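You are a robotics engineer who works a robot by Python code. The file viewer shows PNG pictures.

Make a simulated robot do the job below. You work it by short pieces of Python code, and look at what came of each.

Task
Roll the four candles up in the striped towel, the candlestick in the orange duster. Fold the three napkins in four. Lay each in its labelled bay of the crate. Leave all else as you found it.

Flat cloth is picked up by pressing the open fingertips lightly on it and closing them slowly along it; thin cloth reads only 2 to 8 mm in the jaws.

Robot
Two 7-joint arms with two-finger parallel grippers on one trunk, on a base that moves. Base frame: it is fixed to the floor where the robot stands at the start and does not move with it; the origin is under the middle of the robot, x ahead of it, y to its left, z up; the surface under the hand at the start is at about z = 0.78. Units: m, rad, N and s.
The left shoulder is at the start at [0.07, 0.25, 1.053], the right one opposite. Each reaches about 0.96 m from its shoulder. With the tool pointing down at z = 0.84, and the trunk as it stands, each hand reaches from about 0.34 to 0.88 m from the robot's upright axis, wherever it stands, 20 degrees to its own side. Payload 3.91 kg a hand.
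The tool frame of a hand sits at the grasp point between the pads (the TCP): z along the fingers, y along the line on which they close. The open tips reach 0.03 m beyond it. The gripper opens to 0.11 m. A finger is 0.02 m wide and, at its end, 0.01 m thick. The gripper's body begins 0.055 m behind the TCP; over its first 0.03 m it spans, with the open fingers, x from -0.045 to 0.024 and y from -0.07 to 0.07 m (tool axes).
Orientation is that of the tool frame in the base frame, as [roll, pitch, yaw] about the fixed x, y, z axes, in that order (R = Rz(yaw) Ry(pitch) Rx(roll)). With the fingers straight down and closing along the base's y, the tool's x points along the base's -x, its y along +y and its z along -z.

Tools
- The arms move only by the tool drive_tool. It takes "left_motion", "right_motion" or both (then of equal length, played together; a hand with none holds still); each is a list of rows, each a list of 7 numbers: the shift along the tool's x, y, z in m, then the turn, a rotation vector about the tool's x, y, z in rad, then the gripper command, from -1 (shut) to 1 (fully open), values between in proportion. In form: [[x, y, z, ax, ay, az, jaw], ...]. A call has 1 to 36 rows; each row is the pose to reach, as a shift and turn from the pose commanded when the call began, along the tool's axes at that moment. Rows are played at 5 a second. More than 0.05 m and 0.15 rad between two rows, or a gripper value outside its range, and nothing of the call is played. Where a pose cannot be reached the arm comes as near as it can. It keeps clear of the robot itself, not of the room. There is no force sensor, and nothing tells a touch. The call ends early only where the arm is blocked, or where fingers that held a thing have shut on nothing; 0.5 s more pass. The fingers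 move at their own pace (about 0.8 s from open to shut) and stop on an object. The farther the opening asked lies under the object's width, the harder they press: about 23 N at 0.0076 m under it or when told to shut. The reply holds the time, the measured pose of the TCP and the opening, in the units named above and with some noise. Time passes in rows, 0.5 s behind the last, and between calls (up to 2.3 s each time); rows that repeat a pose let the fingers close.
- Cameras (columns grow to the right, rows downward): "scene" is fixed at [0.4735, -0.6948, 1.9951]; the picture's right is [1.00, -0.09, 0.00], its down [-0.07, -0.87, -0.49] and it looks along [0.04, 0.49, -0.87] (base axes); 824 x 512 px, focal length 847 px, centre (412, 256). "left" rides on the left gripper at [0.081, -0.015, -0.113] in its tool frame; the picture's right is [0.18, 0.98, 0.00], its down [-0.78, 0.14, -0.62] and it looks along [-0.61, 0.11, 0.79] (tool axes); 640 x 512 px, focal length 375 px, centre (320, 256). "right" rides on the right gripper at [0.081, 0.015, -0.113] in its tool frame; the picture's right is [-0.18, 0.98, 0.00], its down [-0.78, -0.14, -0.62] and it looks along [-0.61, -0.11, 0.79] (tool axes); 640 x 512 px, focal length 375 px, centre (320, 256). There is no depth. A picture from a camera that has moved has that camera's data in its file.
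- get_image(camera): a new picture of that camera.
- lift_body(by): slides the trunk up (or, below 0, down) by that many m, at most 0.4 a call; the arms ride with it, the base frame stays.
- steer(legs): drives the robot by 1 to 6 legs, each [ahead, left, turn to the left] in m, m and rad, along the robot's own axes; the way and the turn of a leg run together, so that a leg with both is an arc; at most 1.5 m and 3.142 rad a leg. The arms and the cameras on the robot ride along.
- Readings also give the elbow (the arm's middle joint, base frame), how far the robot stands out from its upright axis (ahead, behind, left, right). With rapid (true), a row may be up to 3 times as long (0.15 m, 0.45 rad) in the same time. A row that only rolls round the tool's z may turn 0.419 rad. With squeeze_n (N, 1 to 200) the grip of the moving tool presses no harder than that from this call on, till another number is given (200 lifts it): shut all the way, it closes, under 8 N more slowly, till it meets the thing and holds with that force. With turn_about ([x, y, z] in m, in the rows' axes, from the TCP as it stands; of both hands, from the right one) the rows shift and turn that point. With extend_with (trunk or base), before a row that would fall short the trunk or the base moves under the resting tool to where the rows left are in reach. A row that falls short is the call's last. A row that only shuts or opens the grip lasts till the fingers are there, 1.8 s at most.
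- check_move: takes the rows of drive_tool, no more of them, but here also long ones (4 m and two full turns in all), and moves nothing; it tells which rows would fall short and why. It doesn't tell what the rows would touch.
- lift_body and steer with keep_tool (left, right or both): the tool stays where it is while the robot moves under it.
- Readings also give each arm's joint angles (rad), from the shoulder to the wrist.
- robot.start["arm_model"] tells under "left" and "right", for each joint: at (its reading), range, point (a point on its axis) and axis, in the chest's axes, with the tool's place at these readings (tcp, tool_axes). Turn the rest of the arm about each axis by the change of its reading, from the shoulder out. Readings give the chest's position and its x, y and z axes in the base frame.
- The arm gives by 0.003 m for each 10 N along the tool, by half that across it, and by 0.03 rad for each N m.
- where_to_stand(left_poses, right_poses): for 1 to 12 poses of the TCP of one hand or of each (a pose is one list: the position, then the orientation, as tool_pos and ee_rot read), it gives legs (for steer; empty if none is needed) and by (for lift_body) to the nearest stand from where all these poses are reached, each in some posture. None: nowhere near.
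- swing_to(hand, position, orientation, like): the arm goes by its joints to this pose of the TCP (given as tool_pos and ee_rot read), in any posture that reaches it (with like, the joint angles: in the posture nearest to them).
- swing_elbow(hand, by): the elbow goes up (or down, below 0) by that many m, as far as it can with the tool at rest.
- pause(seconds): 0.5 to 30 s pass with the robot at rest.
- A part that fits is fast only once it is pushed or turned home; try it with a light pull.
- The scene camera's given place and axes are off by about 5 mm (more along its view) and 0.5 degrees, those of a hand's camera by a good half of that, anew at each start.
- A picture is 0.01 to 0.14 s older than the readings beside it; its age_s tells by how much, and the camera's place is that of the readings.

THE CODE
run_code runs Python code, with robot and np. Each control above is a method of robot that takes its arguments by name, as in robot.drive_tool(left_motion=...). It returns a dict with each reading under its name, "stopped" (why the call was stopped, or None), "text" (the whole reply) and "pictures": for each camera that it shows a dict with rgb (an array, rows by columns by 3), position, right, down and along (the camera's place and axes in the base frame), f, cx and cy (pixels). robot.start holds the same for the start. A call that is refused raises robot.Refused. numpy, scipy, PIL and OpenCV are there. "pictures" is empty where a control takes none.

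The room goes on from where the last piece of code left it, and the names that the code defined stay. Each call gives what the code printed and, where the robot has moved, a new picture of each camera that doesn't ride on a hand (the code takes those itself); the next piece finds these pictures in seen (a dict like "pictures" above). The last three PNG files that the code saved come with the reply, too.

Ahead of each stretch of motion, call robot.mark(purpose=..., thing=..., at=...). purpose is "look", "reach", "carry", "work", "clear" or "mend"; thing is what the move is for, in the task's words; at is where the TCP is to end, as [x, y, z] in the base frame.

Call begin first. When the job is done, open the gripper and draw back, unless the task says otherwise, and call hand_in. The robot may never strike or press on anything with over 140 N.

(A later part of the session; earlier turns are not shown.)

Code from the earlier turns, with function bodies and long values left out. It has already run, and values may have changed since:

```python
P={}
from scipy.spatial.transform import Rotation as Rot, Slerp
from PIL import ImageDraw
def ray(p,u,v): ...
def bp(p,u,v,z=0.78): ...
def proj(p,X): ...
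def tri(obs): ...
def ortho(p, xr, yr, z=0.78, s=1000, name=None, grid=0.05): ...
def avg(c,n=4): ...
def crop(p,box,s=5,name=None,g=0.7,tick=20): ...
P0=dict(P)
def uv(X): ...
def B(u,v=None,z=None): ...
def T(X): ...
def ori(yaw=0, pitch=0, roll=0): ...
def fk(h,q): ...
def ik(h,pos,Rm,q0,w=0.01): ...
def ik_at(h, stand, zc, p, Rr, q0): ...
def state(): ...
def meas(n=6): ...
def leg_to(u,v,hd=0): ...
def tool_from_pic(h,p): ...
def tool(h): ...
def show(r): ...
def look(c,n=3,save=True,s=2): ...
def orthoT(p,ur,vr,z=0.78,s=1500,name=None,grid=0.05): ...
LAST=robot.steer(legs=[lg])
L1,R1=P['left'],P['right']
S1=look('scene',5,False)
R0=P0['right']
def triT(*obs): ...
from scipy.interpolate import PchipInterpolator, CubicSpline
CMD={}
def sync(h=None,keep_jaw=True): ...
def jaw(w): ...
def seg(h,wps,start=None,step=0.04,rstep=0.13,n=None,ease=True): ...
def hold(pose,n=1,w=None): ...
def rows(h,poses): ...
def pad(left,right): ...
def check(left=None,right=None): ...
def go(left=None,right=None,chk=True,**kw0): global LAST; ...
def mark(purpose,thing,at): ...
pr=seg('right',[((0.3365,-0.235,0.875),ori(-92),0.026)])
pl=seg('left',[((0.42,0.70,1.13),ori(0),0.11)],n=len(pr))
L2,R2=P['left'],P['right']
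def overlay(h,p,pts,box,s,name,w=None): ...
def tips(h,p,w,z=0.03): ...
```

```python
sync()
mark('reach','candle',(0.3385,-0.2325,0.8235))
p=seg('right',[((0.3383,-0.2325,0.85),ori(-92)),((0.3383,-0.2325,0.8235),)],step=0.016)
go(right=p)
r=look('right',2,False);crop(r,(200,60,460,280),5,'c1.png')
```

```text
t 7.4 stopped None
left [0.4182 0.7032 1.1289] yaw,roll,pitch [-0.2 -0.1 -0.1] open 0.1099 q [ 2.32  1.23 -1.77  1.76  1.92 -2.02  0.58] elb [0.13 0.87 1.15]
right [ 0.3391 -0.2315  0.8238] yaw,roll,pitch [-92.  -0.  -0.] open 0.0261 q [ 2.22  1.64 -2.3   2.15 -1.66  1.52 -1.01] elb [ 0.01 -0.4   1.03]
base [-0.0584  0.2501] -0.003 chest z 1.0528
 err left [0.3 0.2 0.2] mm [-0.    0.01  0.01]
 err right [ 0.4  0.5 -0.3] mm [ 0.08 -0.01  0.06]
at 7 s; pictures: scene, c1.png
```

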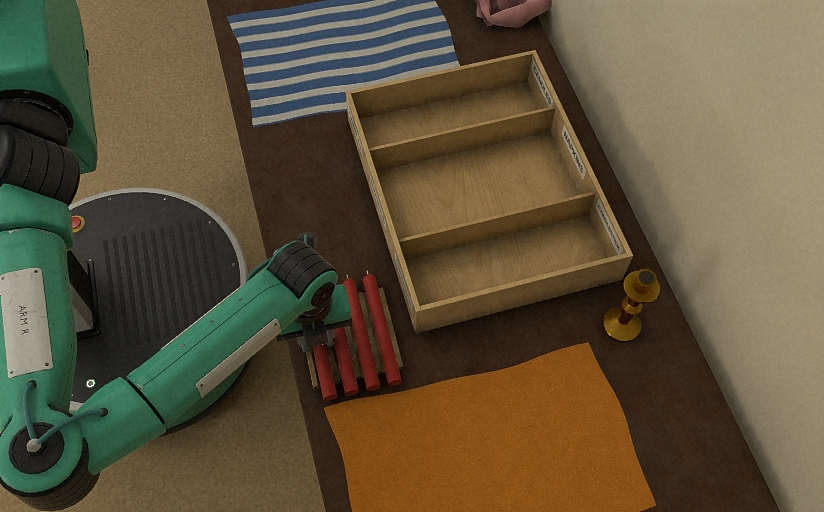

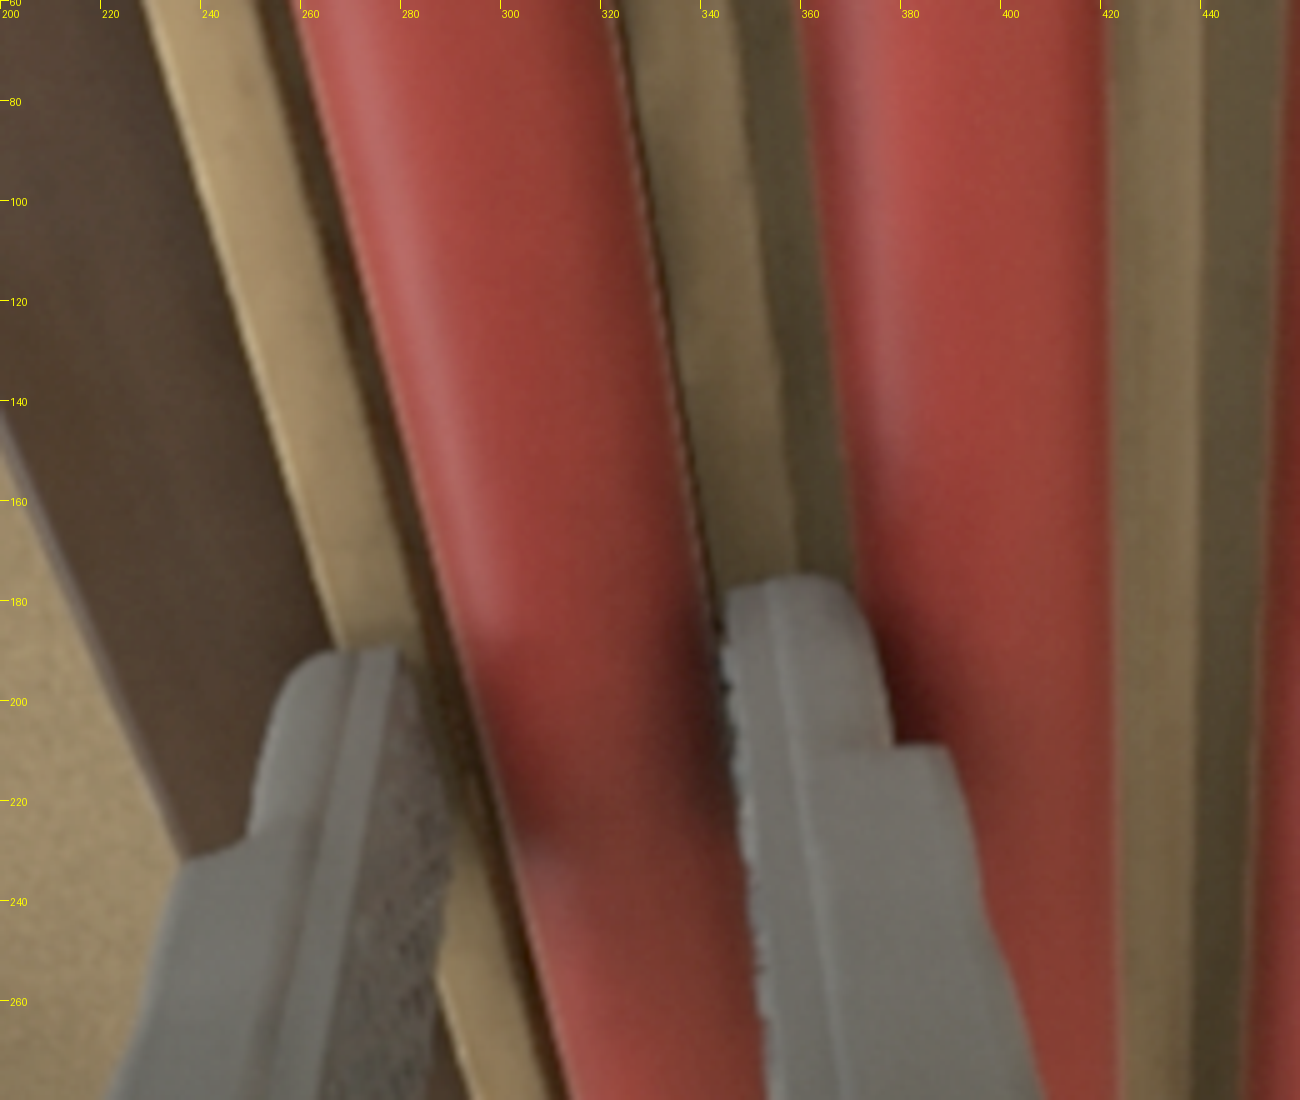

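```python
mark('reach','candle',CMD['right'][0])
go(right=[[np.array([0.3395,-0.2325,0.8235]),CMD['right'][1],0.0]]*4,squeeze_n=15)
if 0.015<LAST['right_opening']<0.024:
    mark('carry','candle',(0.50,0.353,0.8195))
    p=seg('right',[((0.3395,-0.2325,0.86),),((0.36,-0.15,0.90),),((0.47,0.27,0.90),ori(-90)),((0.50,0.353,0.855),),((0.50,0.353,0.83),)],step=0.045)
    go(right=p)
    look('right')
```

```text
t 8.3 stopped None
left [0.4183 0.7031 1.1288] yaw,roll,pitch [-0.2 -0.1 -0.1] open 0.1099 q [ 2.32  1.23 -1.77  1.76  1.92 -2.02  0.58] elb [0.13 0.87 1.15]
right [ 0.3413 -0.2317  0.8241] yaw,roll,pitch [-92.    0.    0.1] open 0.02 q [ 2.22  1.63 -2.3   2.15 -1.65  1.52 -1.01] elb [ 0.01 -0.4   1.04]
base [-0.0584  0.2501] -0.003 chest z 1.0528
 err left [0.4 0.2 0.1] mm [-0.01  0.01  0.01]
 err right [1.4 0.4 0.3] mm [0.1  0.14 0.09]
t 12.9 stopped None
left [0.418  0.7048 1.1286] yaw,roll,pitch [-0.2 -0.2 -0.1] open 0.1099 q [ 2.32  1.23 -1.77  1.76  1.92 -2.02  0.58] elb [0.13 0.87 1.15]
right [0.5031 0.353  0.8272] yaw,roll,pitch [-90.2  -0.3  -0.1] open 0.02 q [ 1.79  0.01 -1.94  1.45 -1.31  1.25 -0.21] elb [0.4  0.01 1.13]
base [-0.0584  0.2501] -0.003 chest z 1.0535
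 err left [0.1 1.7 0. ] mm [-0.06  0.03  0.01]
 err right [ 2.3 -0.3 -3.1] mm [-0.23 -0.03 -0.19]
at 13 s; pictures: scene, right.png
```

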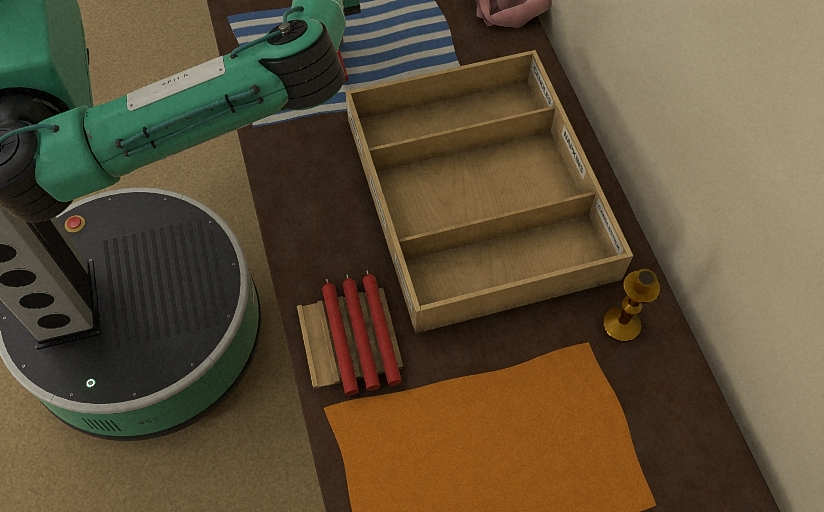

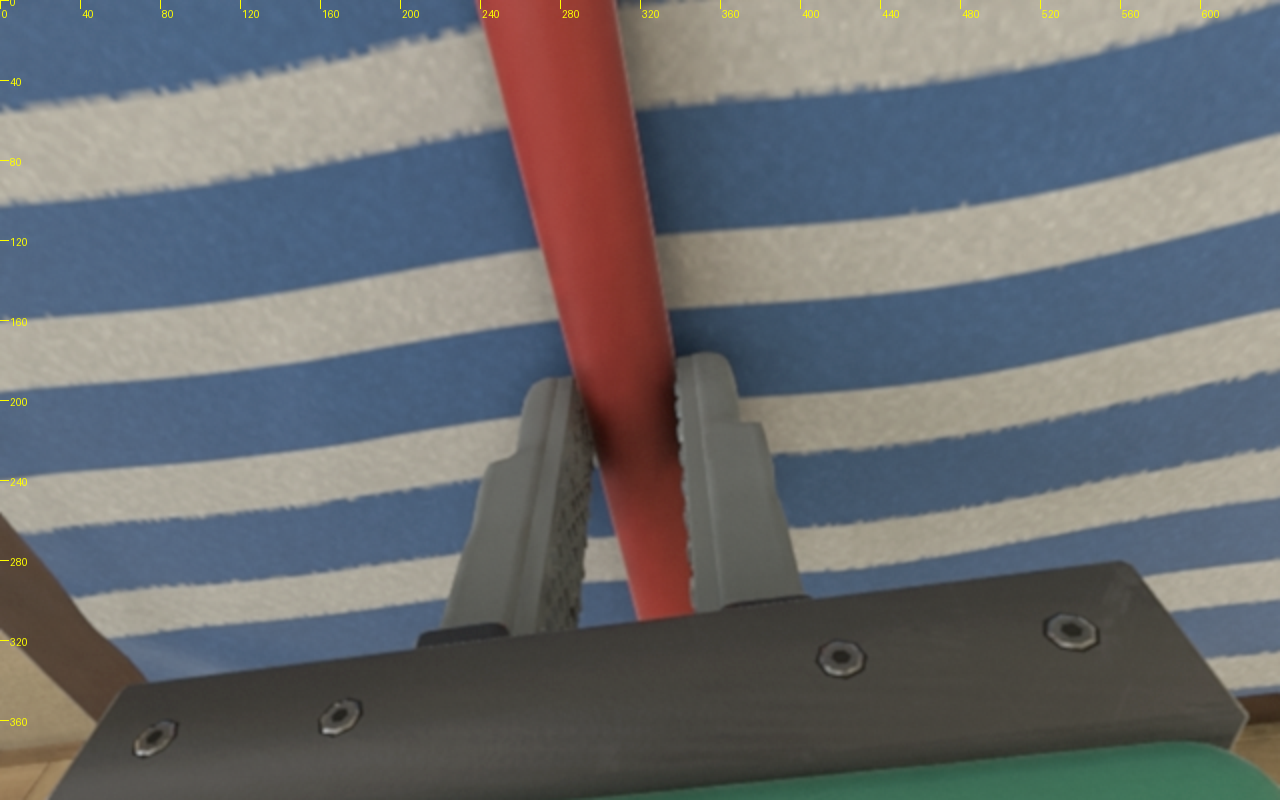

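```python
OFF={}
def off(h): 
    p,_=tool(h);return T(p)-CMD[h][0]
o_t=off('right');o_r=np.array([0.0006,0.0005,-0.0002])
mark('carry','candle',(0.503,0.353,0.8185))
go(right=seg('right',[(np.array([0.5025,0.353,0.8185])-o_t,)],n=2))
r=look('right',2,False);crop(r,(160,0,460,320),3,'c1.png')
mark('clear','candle',(0.50,0.35,0.86))
go(right=hold(CMD['right'],2,0.026))
r=look('right',2,False);crop(r,(160,0,460,320),3,'c2.png')
```

```text
t 13.6 stopped None
left [0.418  0.7047 1.1287] yaw,roll,pitch [-0.2 -0.1 -0.1] open 0.1099 q [ 2.32  1.23 -1.77  1.76  1.92 -2.02  0.58] elb [0.13 0.87 1.15]
right [0.5032 0.3528 0.8207] yaw,roll,pitch [-90.2  -0.4  -0.1] open 0.02 q [ 1.78  0.01 -1.94  1.45 -1.31  1.24 -0.21] elb [0.41 0.01 1.13]
base [-0.0584  0.2501] -0.003 chest z 1.0535
 err left [0.1 1.6 0.2] mm [-0.06  0.02 -0.  ]
 err right [ 2.5 -0.7 -1.4] mm [-0.33 -0.02 -0.18]
t 14.2 stopped None
left [0.418  0.7047 1.1286] yaw,roll,pitch [-0.2 -0.2 -0.1] open 0.1099 q [ 2.32  1.23 -1.77  1.76  1.92 -2.02  0.58] elb [0.13 0.87 1.15]
right [0.5037 0.3529 0.8194] yaw,roll,pitch [-90.2  -0.5  -0. ] open 0.0261 q [ 1.78  0.01 -1.94  1.45 -1.31  1.24 -0.21] elb [0.41 0.01 1.13]
base [-0.0584  0.2501] -0.003 chest z 1.0535
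 err left [0.1 1.6 0. ] mm [-0.06  0.03  0.  ]
 err right [ 2.7 -0.7 -2.7] mm [-0.39  0.02 -0.16]
at 14 s; pictures: scene, c1.png, c2.png
```

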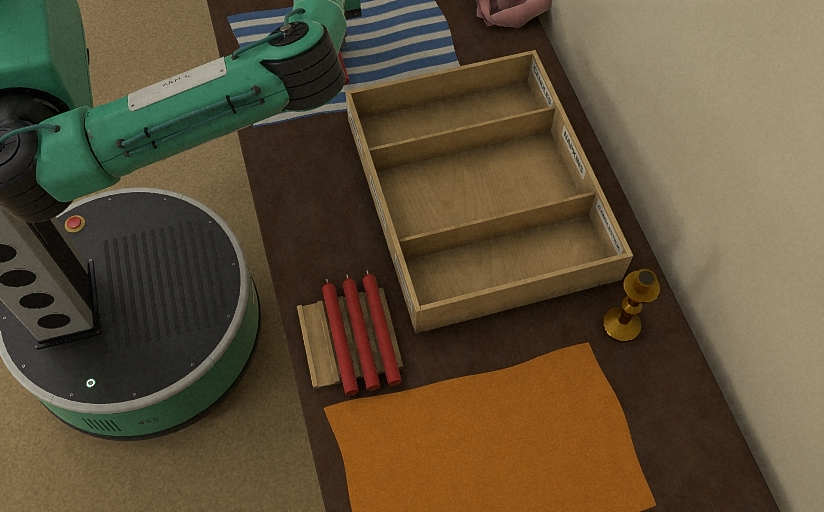

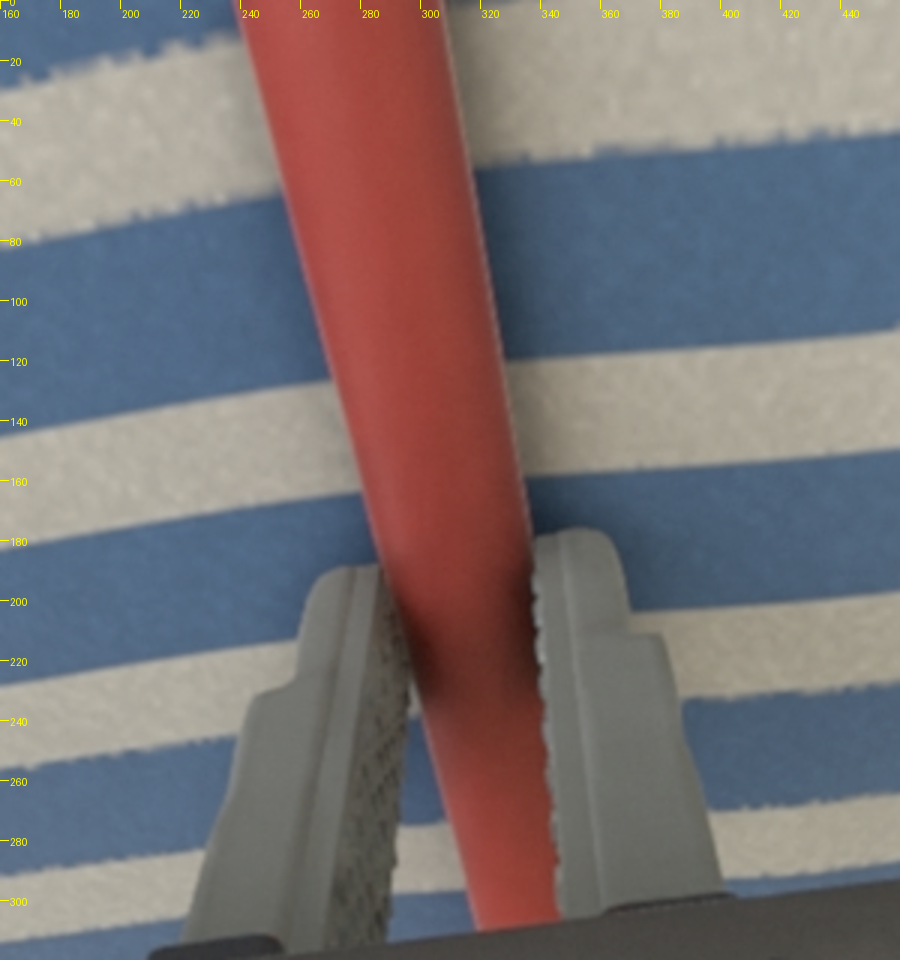

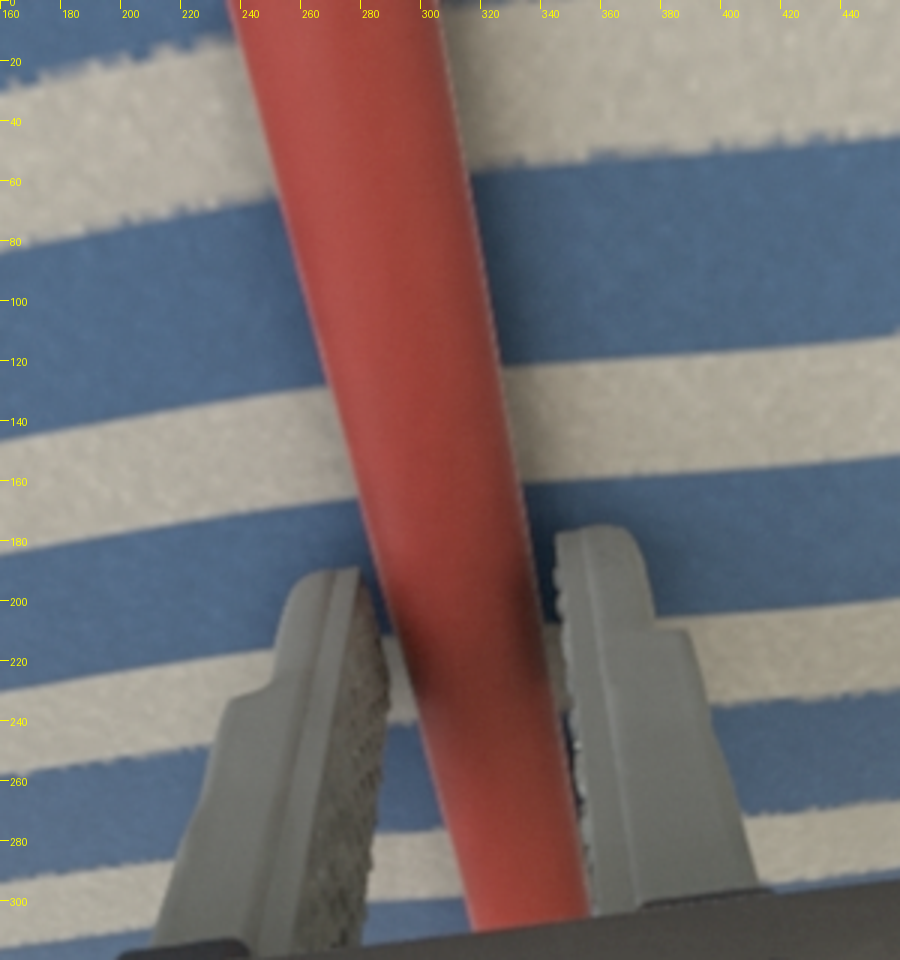

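```python
def to_candle(k):
    g=np.array([0.3383+0.0327*k,-0.2325-0.00115*k,0.8235]);c=CMD['right'][0]
    mark('reach','candle',g)
    p=seg('right',[(c+[0,0,0.04],),((c[0]-0.02,0.26,0.905),),((g[0]+0.01,-0.14,0.905),ori(-92)),(g+[0,0,0.045],)],step=0.046)
    p+=seg('right',[(g,)],start=p[-1],n=4)
    go(right=p)
    r=look('right',2,False);crop(r,(200,60,460,280),4,'c1.png')
    return g
def carry_candle(g,ut):
    go(right=[[g+[0.0012,0,0],CMD['right'][1],0.0]]*4,squeeze_n=15)
    assert 0.015<LAST['right_opening']<0.024
    t=np.array([ut,0.353,0.8203])-o_t
    mark('carry','candle',t)
    p=seg('right',[(g+[0.0012,0,0.04],),((g[0]+0.005,-0.15,0.905),),((ut-0.015,0.27,0.90),ori(-90)),(t+[-0.003,0,0.035],)],step=0.046)
    p+=seg('right',[(t+[-0.002,0,0.008],),(t,)],start=p[-1],n=4)
    go(right=p)
    mark('clear','candle',t+[0,0,0.04])
    go(right=hold(CMD['right'],2,0.026))
    look('right',2)
g=to_candle(1)
```

```text
t 19.1 stopped None
left [0.4179 0.7034 1.1293] yaw,roll,pitch [-0.2 -0.1 -0.1] open 0.1099 q [ 2.32  1.23 -1.77  1.76  1.92 -2.02  0.58] elb [0.13 0.87 1.15]
right [ 0.3732 -0.2332  0.824 ] yaw,roll,pitch [-92.   -0.1   0.2] open 0.0261 q [ 2.01  1.53 -2.13  2.06 -1.61  1.46 -1.01] elb [ 0.04 -0.4   1.06]
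base [-0.0584  0.2501] -0.003 chest z 1.0527
 err left [0.1 0.4 0.5] mm [-0.    0.02  0.01]
 err right [ 1.5 -0.1 -0. ] mm [0.02 0.26 0.06]
at 19 s; pictures: scene, c1.png
```

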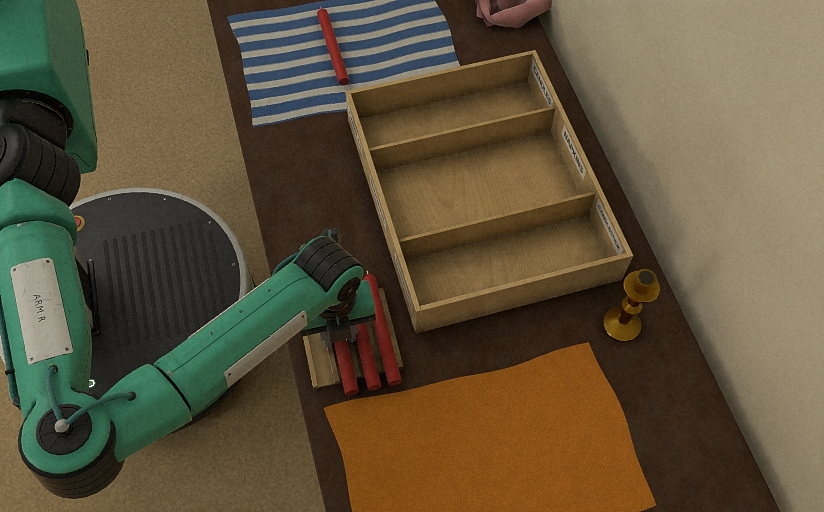

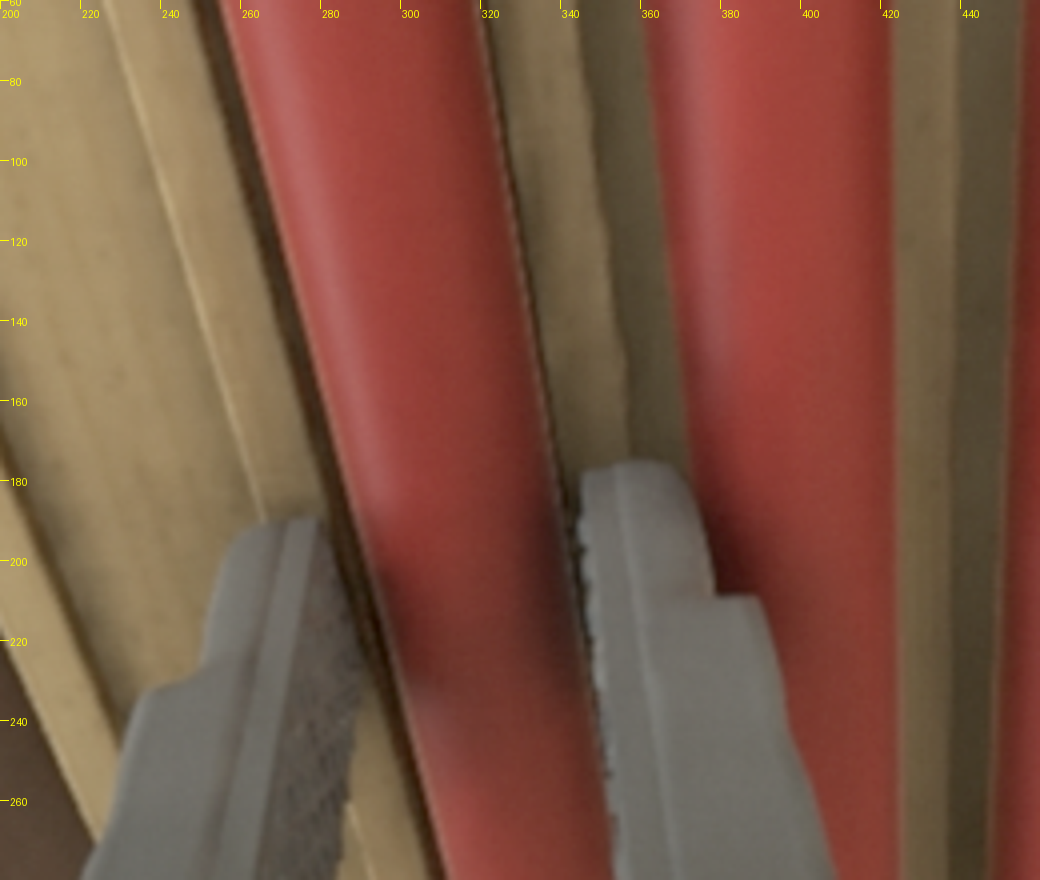

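```python
carry_candle(g-[0.0005,0,0],0.469)
g=to_candle(2)
```

```text
t 20.5 stopped None
left [0.4179 0.7034 1.1293] yaw,roll,pitch [-0.2 -0.1 -0.1] open 0.1099 q [ 2.32  1.23 -1.77  1.76  1.92 -2.02  0.58] elb [0.13 0.87 1.15]
right [ 0.3732 -0.2329  0.824 ] yaw,roll,pitch [-92.1  -0.1   0. ] open 0.02 q [ 2.01  1.54 -2.12  2.07 -1.62  1.46 -1.01] elb [ 0.04 -0.4   1.06]
base [-0.0584  0.2501] -0.003 chest z 1.0527
 err left [0.1 0.3 0.5] mm [-0.    0.02  0.01]
 err right [ 0.6  0.3 -0.1] mm [-0.06  0.03  0.05]
t 25.4 stopped None
left [0.418  0.7045 1.1287] yaw,roll,pitch [-0.2 -0.2 -0.1] open 0.1099 q [ 2.33  1.23 -1.77  1.76  1.92 -2.02  0.58] elb [0.13 0.87 1.15]
right [0.4701 0.3538 0.821 ] yaw,roll,pitch [-90.4  -0.2   0. ] open 0.02 q [ 1.78  0.03 -1.91  1.56 -1.35  1.25 -0.11] elb [0.41 0.   1.13]
base [-0.0584  0.2501] -0.003 chest z 1.0528
 err left [-0.   1.6 -0.1] mm [-0.07  0.03  0.01]
 err right [ 2.9  0.2 -3. ] mm [-0.16  0.08 -0.35]
t 26.3 stopped None
left [0.418  0.7045 1.1287] yaw,roll,pitch [-0.2 -0.2 -0.1] open 0.1099 q [ 2.33  1.23 -1.77  1.76  1.92 -2.02  0.58] elb [0.13 0.87 1.15]
right [0.4701 0.353  0.821 ] yaw,roll,pitch [-90.1  -0.4   0.1] open 0.0261 q [ 1.77  0.03 -1.91  1.56 -1.35  1.25 -0.12] elb [0.41 0.   1.13]
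base [-0.0584  0.2501] -0.003 chest z 1.0528
 err left [-0.   1.6 -0.1] mm [-0.07  0.03  0.01]
 err right [ 2.8 -0.7 -3.1] mm [-0.27  0.16 -0.07]
t 31.3 stopped None
left [0.4177 0.7033 1.1291] yaw,roll,pitch [-0.2 -0.1 -0.1] open 0.1099 q [ 2.32  1.23 -1.77  1.76  1.92 -2.02  0.58] elb [0.13 0.87 1.15]
right [ 0.4052 -0.234   0.8235] yaw,roll,pitch [-92.2  -0.3   0.2] open 0.0261 q [ 1.94  1.45 -2.07  1.98 -1.59  1.44 -1.02] elb [ 0.07 -0.4   1.07]
base [-0.0584  0.2501] -0.003 chest z 1.0522
 err left [0.  0.3 0.6] mm [0.   0.01 0.01]
 err right [ 0.8  0.2 -0.4] mm [-0.25  0.23 -0.15]
at 31 s; pictures: scene, right.png, c1.png
```

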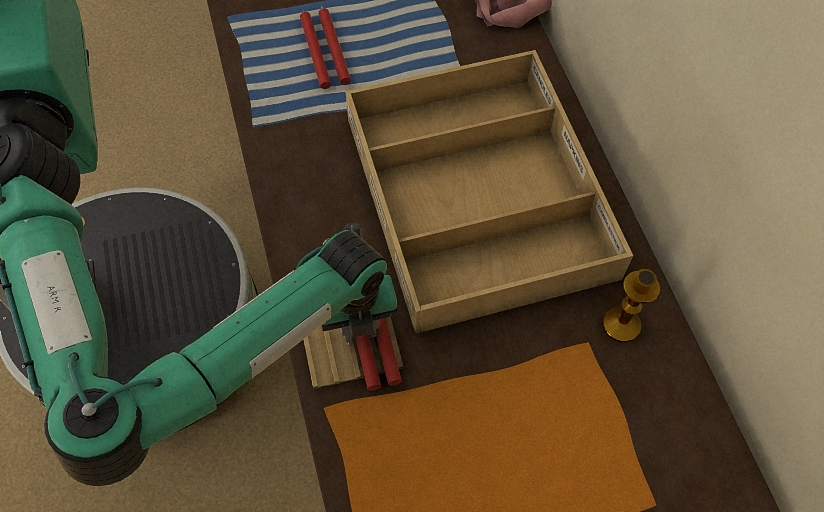

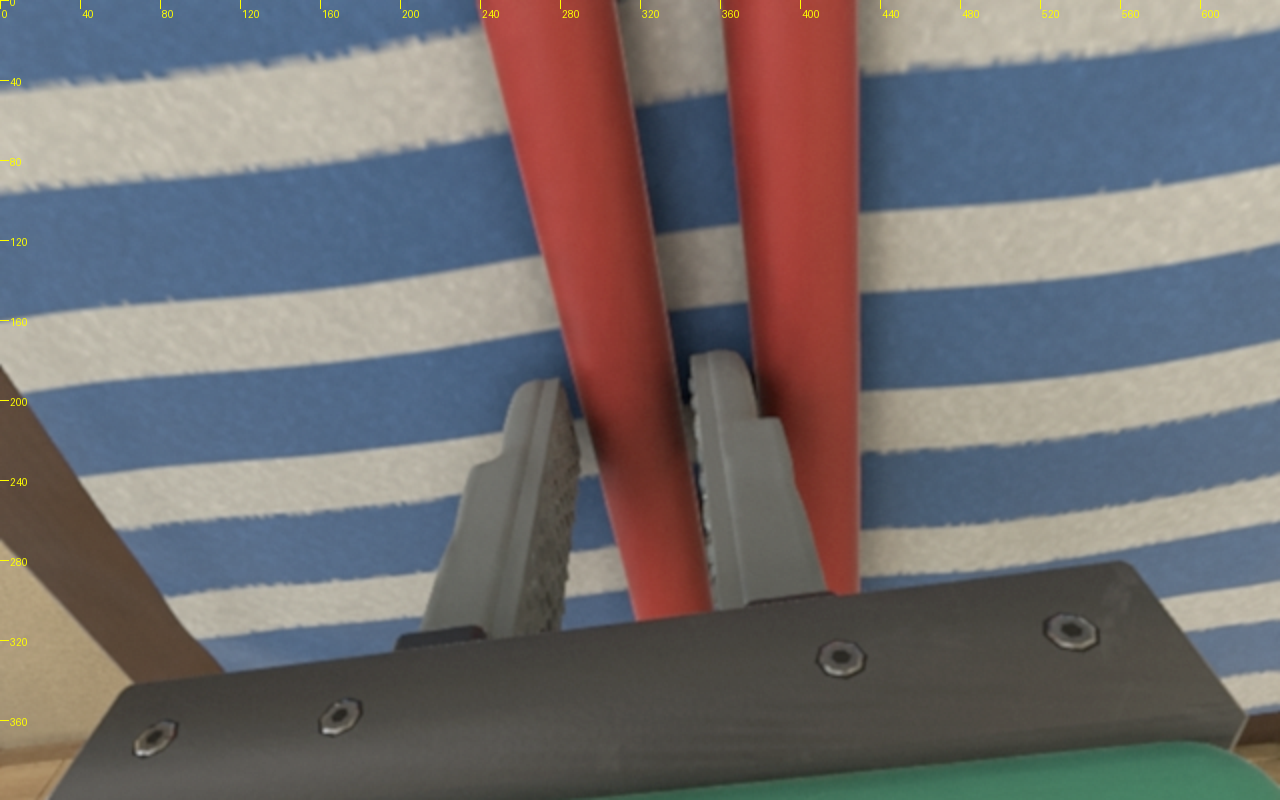

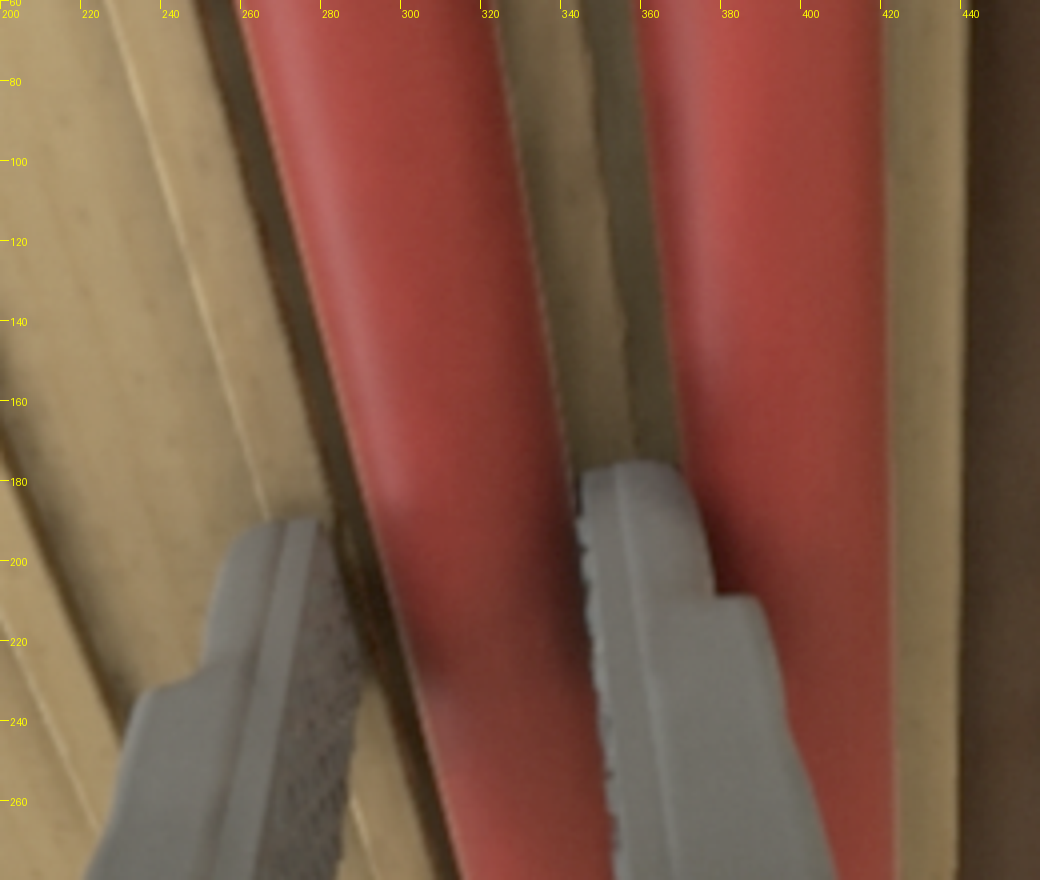

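```python
carry_candle(g+[0.0005,0,0],0.4355)
g=to_candle(3)
```

```text
t 32.2 stopped None
left [0.4176 0.7033 1.1292] yaw,roll,pitch [-0.2 -0.1 -0.1] open 0.1099 q [ 2.32  1.23 -1.77  1.76  1.92 -2.02  0.58] elb [0.13 0.87 1.15]
right [ 0.4069 -0.2343  0.8238] yaw,roll,pitch [-92.2  -0.4  -0.2] open 0.02 q [ 1.93  1.45 -2.06  1.98 -1.59  1.43 -1.02] elb [ 0.08 -0.4   1.07]
base [-0.0584  0.2501] -0.003 chest z 1.0522
 err left [-0.1  0.2  0.7] mm [0.   0.01 0.01]
 err right [ 0.9  0.  -0.3] mm [-0.33 -0.14 -0.18]
t 37.2 stopped None
left [0.4179 0.7046 1.1286] yaw,roll,pitch [-0.2 -0.2 -0.1] open 0.1099 q [ 2.33  1.23 -1.77  1.76  1.93 -2.02  0.58] elb [0.13 0.87 1.15]
right [0.4361 0.3537 0.8213] yaw,roll,pitch [-90.   -0.3  -0. ] open 0.02 q [ 1.79  0.03 -1.91  1.66 -1.37  1.23 -0.02] elb [0.4  0.   1.13]
base [-0.0584  0.2501] -0.003 chest z 1.0525
 err left [0.1 1.7 0.1] mm [-0.07  0.02  0.01]
 err right [ 2.4 -0.1 -3. ] mm [-0.21  0.04  0.09]
t 38.0 stopped None
left [0.4179 0.7046 1.1286] yaw,roll,pitch [-0.2 -0.2 -0.1] open 0.1099 q [ 2.33  1.23 -1.77  1.76  1.92 -2.02  0.58] elb [0.13 0.87 1.15]
right [0.4368 0.3535 0.8212] yaw,roll,pitch [-90.   -0.4   0.1] open 0.0261 q [ 1.79  0.03 -1.91  1.65 -1.37  1.23 -0.03] elb [0.4  0.   1.13]
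base [-0.0584  0.2501] -0.003 chest z 1.0525
 err left [0.1 1.7 0.1] mm [-0.07  0.02  0.  ]
 err right [ 3.  -0.1 -2.7] mm [-0.27  0.08  0.09]
t 43.0 stopped None
left [0.4181 0.7033 1.1291] yaw,roll,pitch [-0.2 -0.1 -0.1] open 0.1099 q [ 2.32  1.23 -1.77  1.75  1.92 -2.02  0.58] elb [0.13 0.87 1.15]
right [ 0.4388 -0.2356  0.8235] yaw,roll,pitch [-92.1  -0.2  -0. ] open 0.0261 q [ 1.93  1.37 -2.08  1.88 -1.56  1.4  -1.04] elb [ 0.11 -0.39  1.08]
base [-0.0584  0.2501] -0.003 chest z 1.0518
 err left [0.  0.3 0.5] mm [-0.    0.01  0.  ]
 err right [ 1.8 -0.1 -0.5] mm [-0.12  0.   -0.  ]
at 43 s; pictures: scene, right.png, c1.png
```

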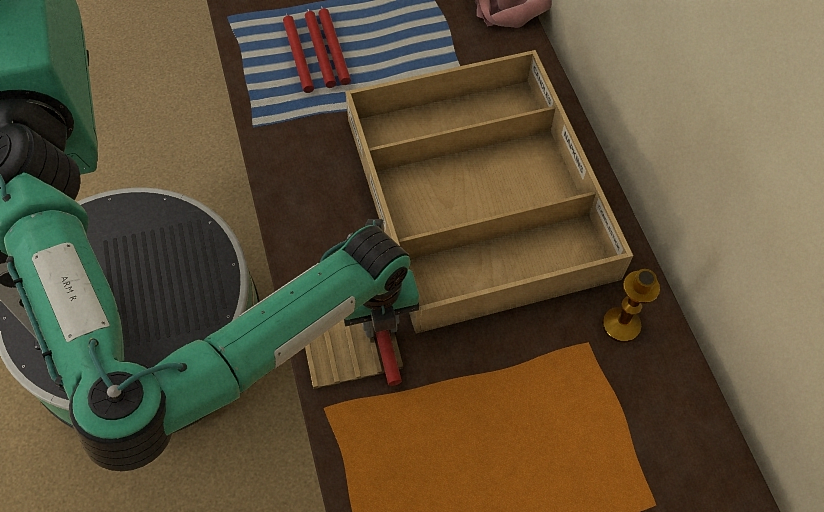

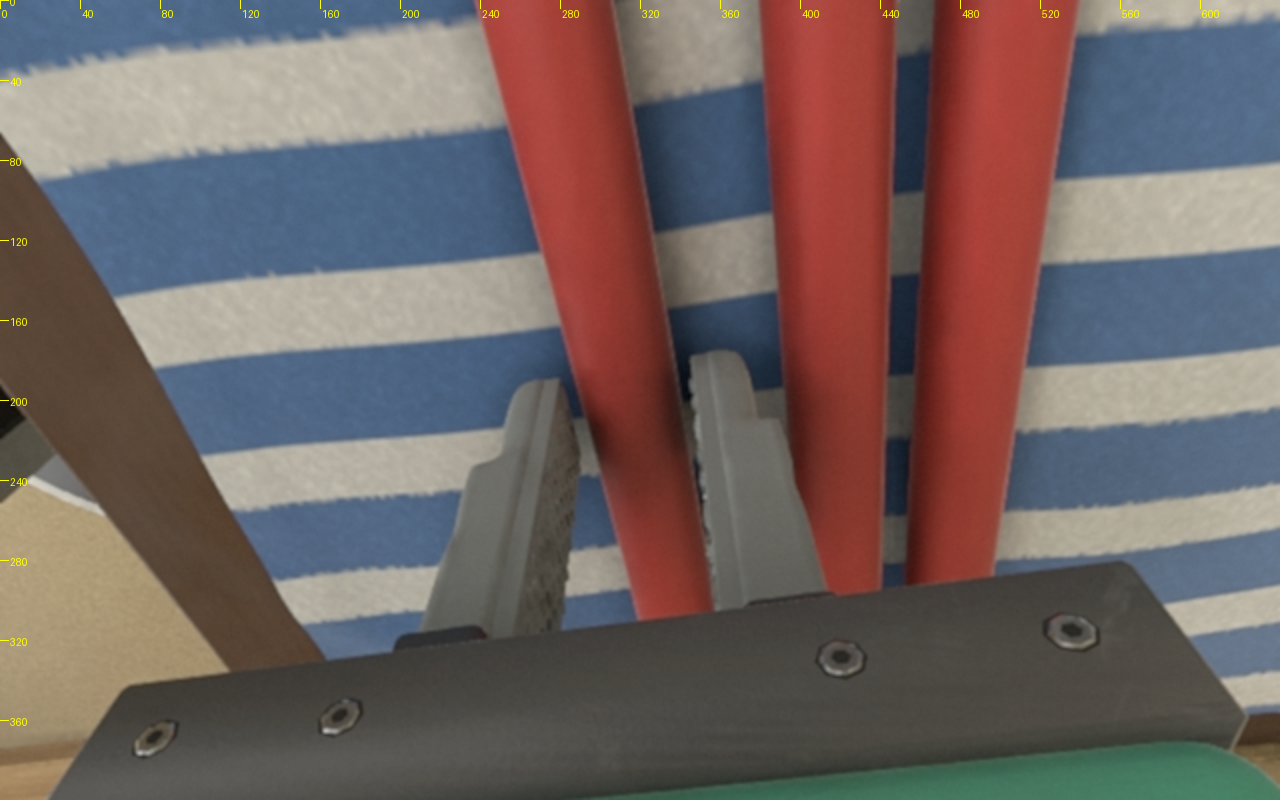

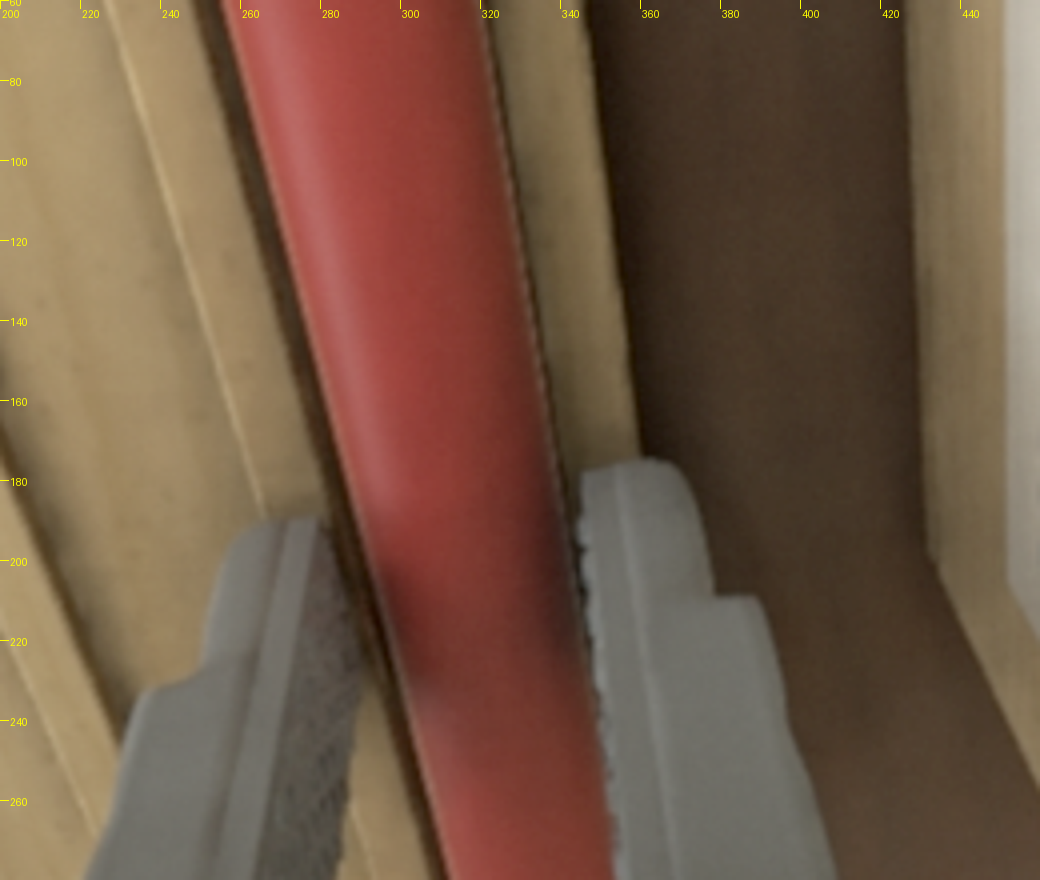

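```python
go(right=[[g+[0.0005,0,0],CMD['right'][1],0.0]]*4,squeeze_n=15)
assert 0.015<LAST['right_opening']<0.024
t=np.array([0.423,0.353,0.8203])-o_t
mark('carry','candle',t)
p=seg('right',[(g+[0.0005,0,0.04],),((0.42,-0.15,0.905),),((0.40,0.27,0.90),ori(-90)),(t+[-0.024,0,0.035],)],step=0.046)
p+=seg('right',[(t+[-0.023,0,0.004],)],start=p[-1],n=3)
p+=seg('right',[(t+[-0.004,0,0.002],),(t,)],start=p[-1],n=6)
go(right=p)
mark('clear','candle',t+[0,0,0.04])
go(right=hold(CMD['right'],2,0.026))
look('right',2)
```

```text
t 44.4 stopped None
left [0.4181 0.7032 1.1291] yaw,roll,pitch [-0.2 -0.1 -0.1] open 0.1099 q [ 2.32  1.23 -1.77  1.75  1.92 -2.02  0.58] elb [0.13 0.87 1.15]
right [ 0.4387 -0.2354  0.8235] yaw,roll,pitch [-92.1  -0.2  -0. ] open 0.02 q [ 1.93  1.37 -2.08  1.88 -1.56  1.4  -1.04] elb [ 0.11 -0.39  1.08]
base [-0.0584  0.2501] -0.003 chest z 1.0518
 err left [0.  0.3 0.5] mm [-0.    0.01 -0.  ]
 err right [ 1.1  0.1 -0.5] mm [-0.11  0.08 -0.01]
t 50.4 stopped None
left [0.418  0.7046 1.1285] yaw,roll,pitch [-0.2 -0.2 -0.1] open 0.1099 q [ 2.33  1.23 -1.77  1.76  1.92 -2.02  0.58] elb [0.13 0.87 1.15]
right [0.4237 0.3535 0.8211] yaw,roll,pitch [-90.4  -0.3  -0.1] open 0.02 q [ 1.8   0.04 -1.91  1.69 -1.38  1.23  0.02] elb [0.4  0.   1.14]
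base [-0.0584  0.2501] -0.003 chest z 1.0525
 err left [0.2 1.7 0.1] mm [-0.07  0.02  0.01]
 err right [ 2.5 -0.2 -2.9] mm [-0.26 -0.04 -0.37]
t 51.2 stopped None
left [0.418  0.7046 1.1285] yaw,roll,pitch [-0.2 -0.2 -0.1] open 0.1099 q [ 2.33  1.23 -1.77  1.76  1.92 -2.02  0.58] elb [0.13 0.87 1.15]
right [0.4238 0.3536 0.8213] yaw,roll,pitch [-89.9  -0.4   0. ] open 0.0261 q [ 1.8   0.03 -1.91  1.69 -1.38  1.23  0.01] elb [0.4  0.   1.14]
base [-0.0584  0.2501] -0.003 chest z 1.0525
 err left [0.2 1.7 0.1] mm [-0.07  0.02  0.01]
 err right [ 2.6 -0.1 -2.5] mm [-0.32  0.02  0.11]
at 51 s; pictures: scene, right.png
```

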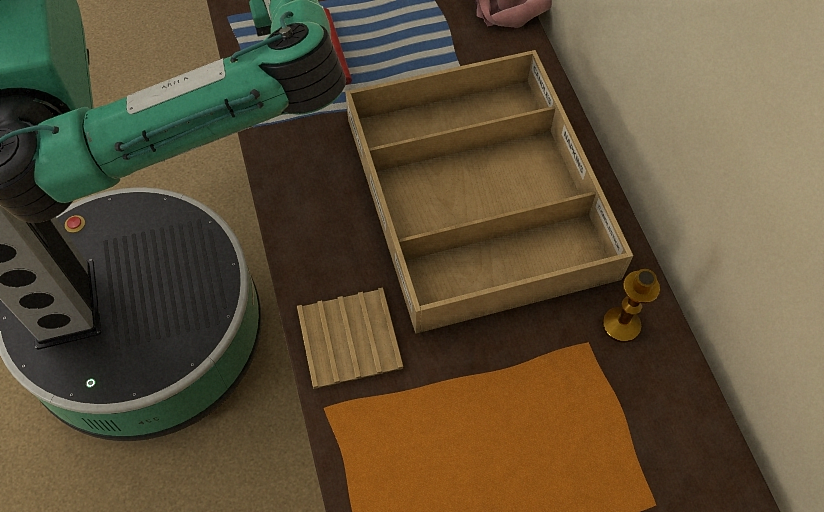

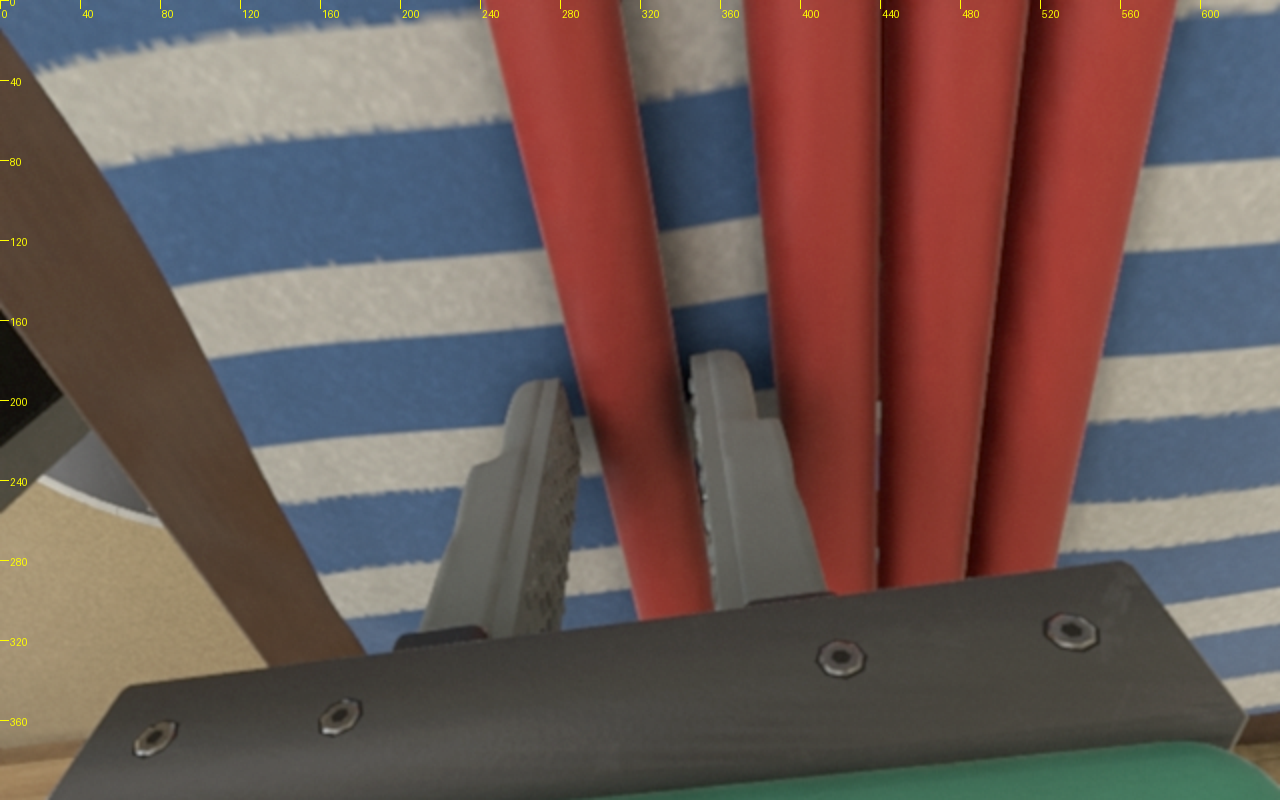

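```python
sync()
c=CMD['right'][0]
pr=seg('right',[(c+[0,0,0.035],),((0.38,0.30,0.875),None,0.045),((0.333,0.262,0.84),ori(-90),0.045)],step=0.03)
pl=seg('left',[((0.35,0.48,0.90),ori(-85),0.045),((0.333,0.455,0.84),ori(-90),0.045)],step=0.04)
print(len(pl),len(pr),check(pl,pr))
mark('reach','striped towel',(0.333,0.455,0.84))
go(pl,pr)
look('left');look('right')
```

```text
15 8 every row is in reach
t 55.4 stopped None
left [0.3348 0.4512 0.8417] yaw,roll,pitch [-89.8  -0.3  -0.2] open 0.0449 q [ 1.82  0.93 -1.92  2.39  1.56 -1.36 -0.13] elb [0.26 0.81 1.11]
right [0.3334 0.2624 0.8399] yaw,roll,pitch [-90.2   0.2   0.2] open 0.0452 q [ 1.88  0.24 -1.92  2.12 -1.44  1.18  0.23] elb [ 0.39 -0.08  1.17]
base [-0.0584  0.2501] -0.003 chest z 1.0523
 err left [ 1.6 -4.2  1.6] mm [-0.25 -0.13  0.13]
 err right [-0.3  0.2 -0.6] mm [ 0.28  0.22 -0.13]
at 55 s; pictures: scene, left.png, right.png
```

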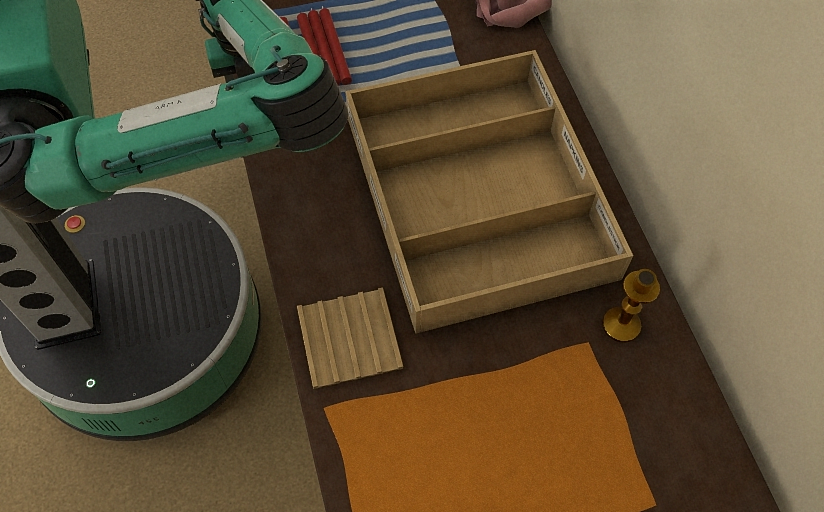

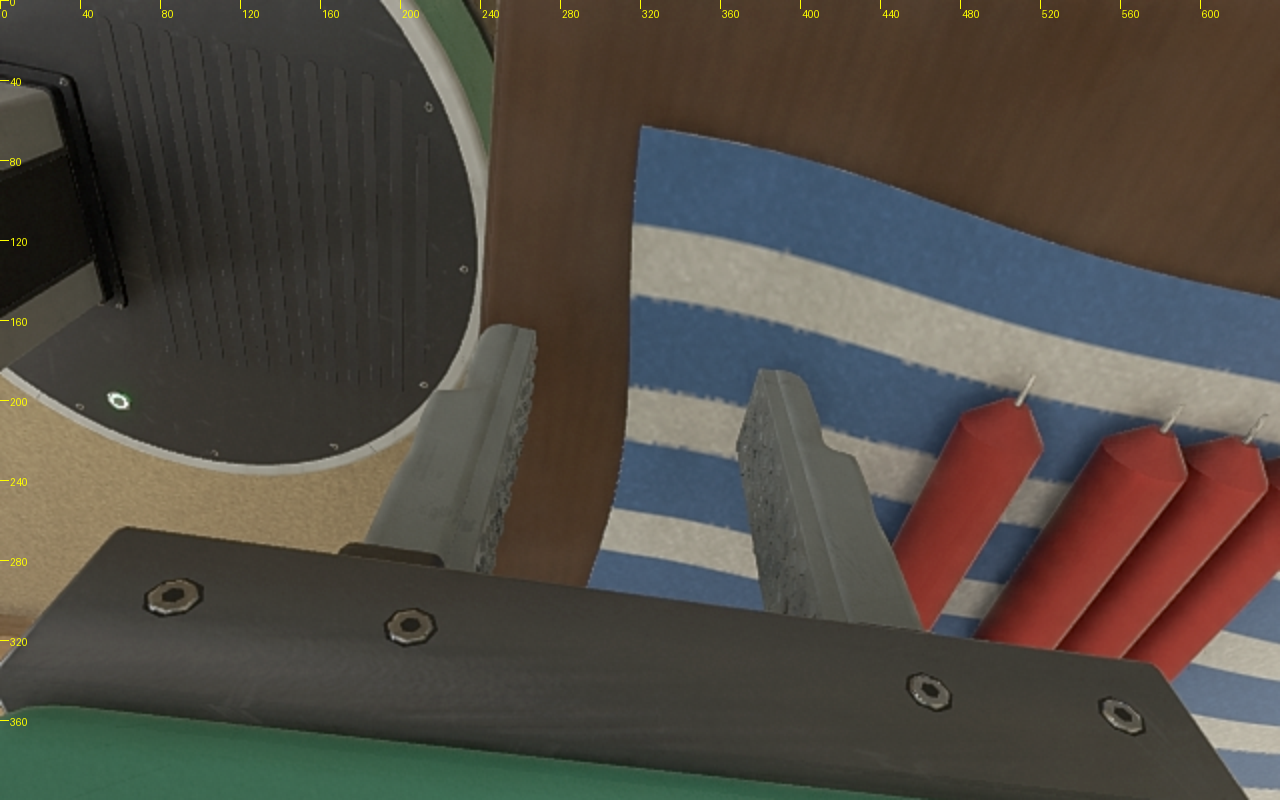

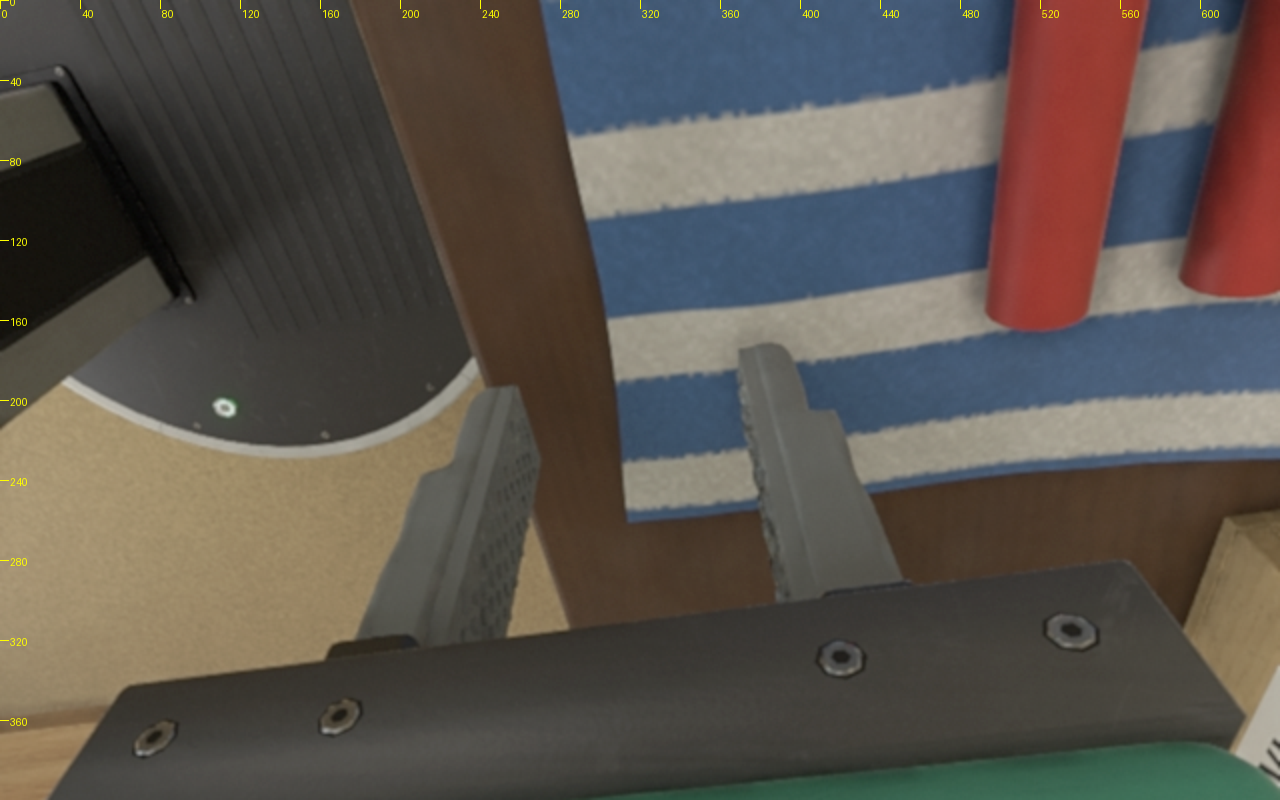

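```python
L3,R3=P['left'],P['right']
overlay('left',L3,tips('left',L3,0.0449),(200,120,460,280),5,'c1.png')
orthoT(L3,(0.27,0.53),(0.33,0.55),z=0.783,s=4000,name='o1.png',grid=0.02)
orthoT(R3,(0.27,0.53),(0.17,0.39),z=0.783,s=4000,name='o2.png',grid=0.02)
```

```text
at 55 s; pictures: c1.png, o1.png, o2.png
```

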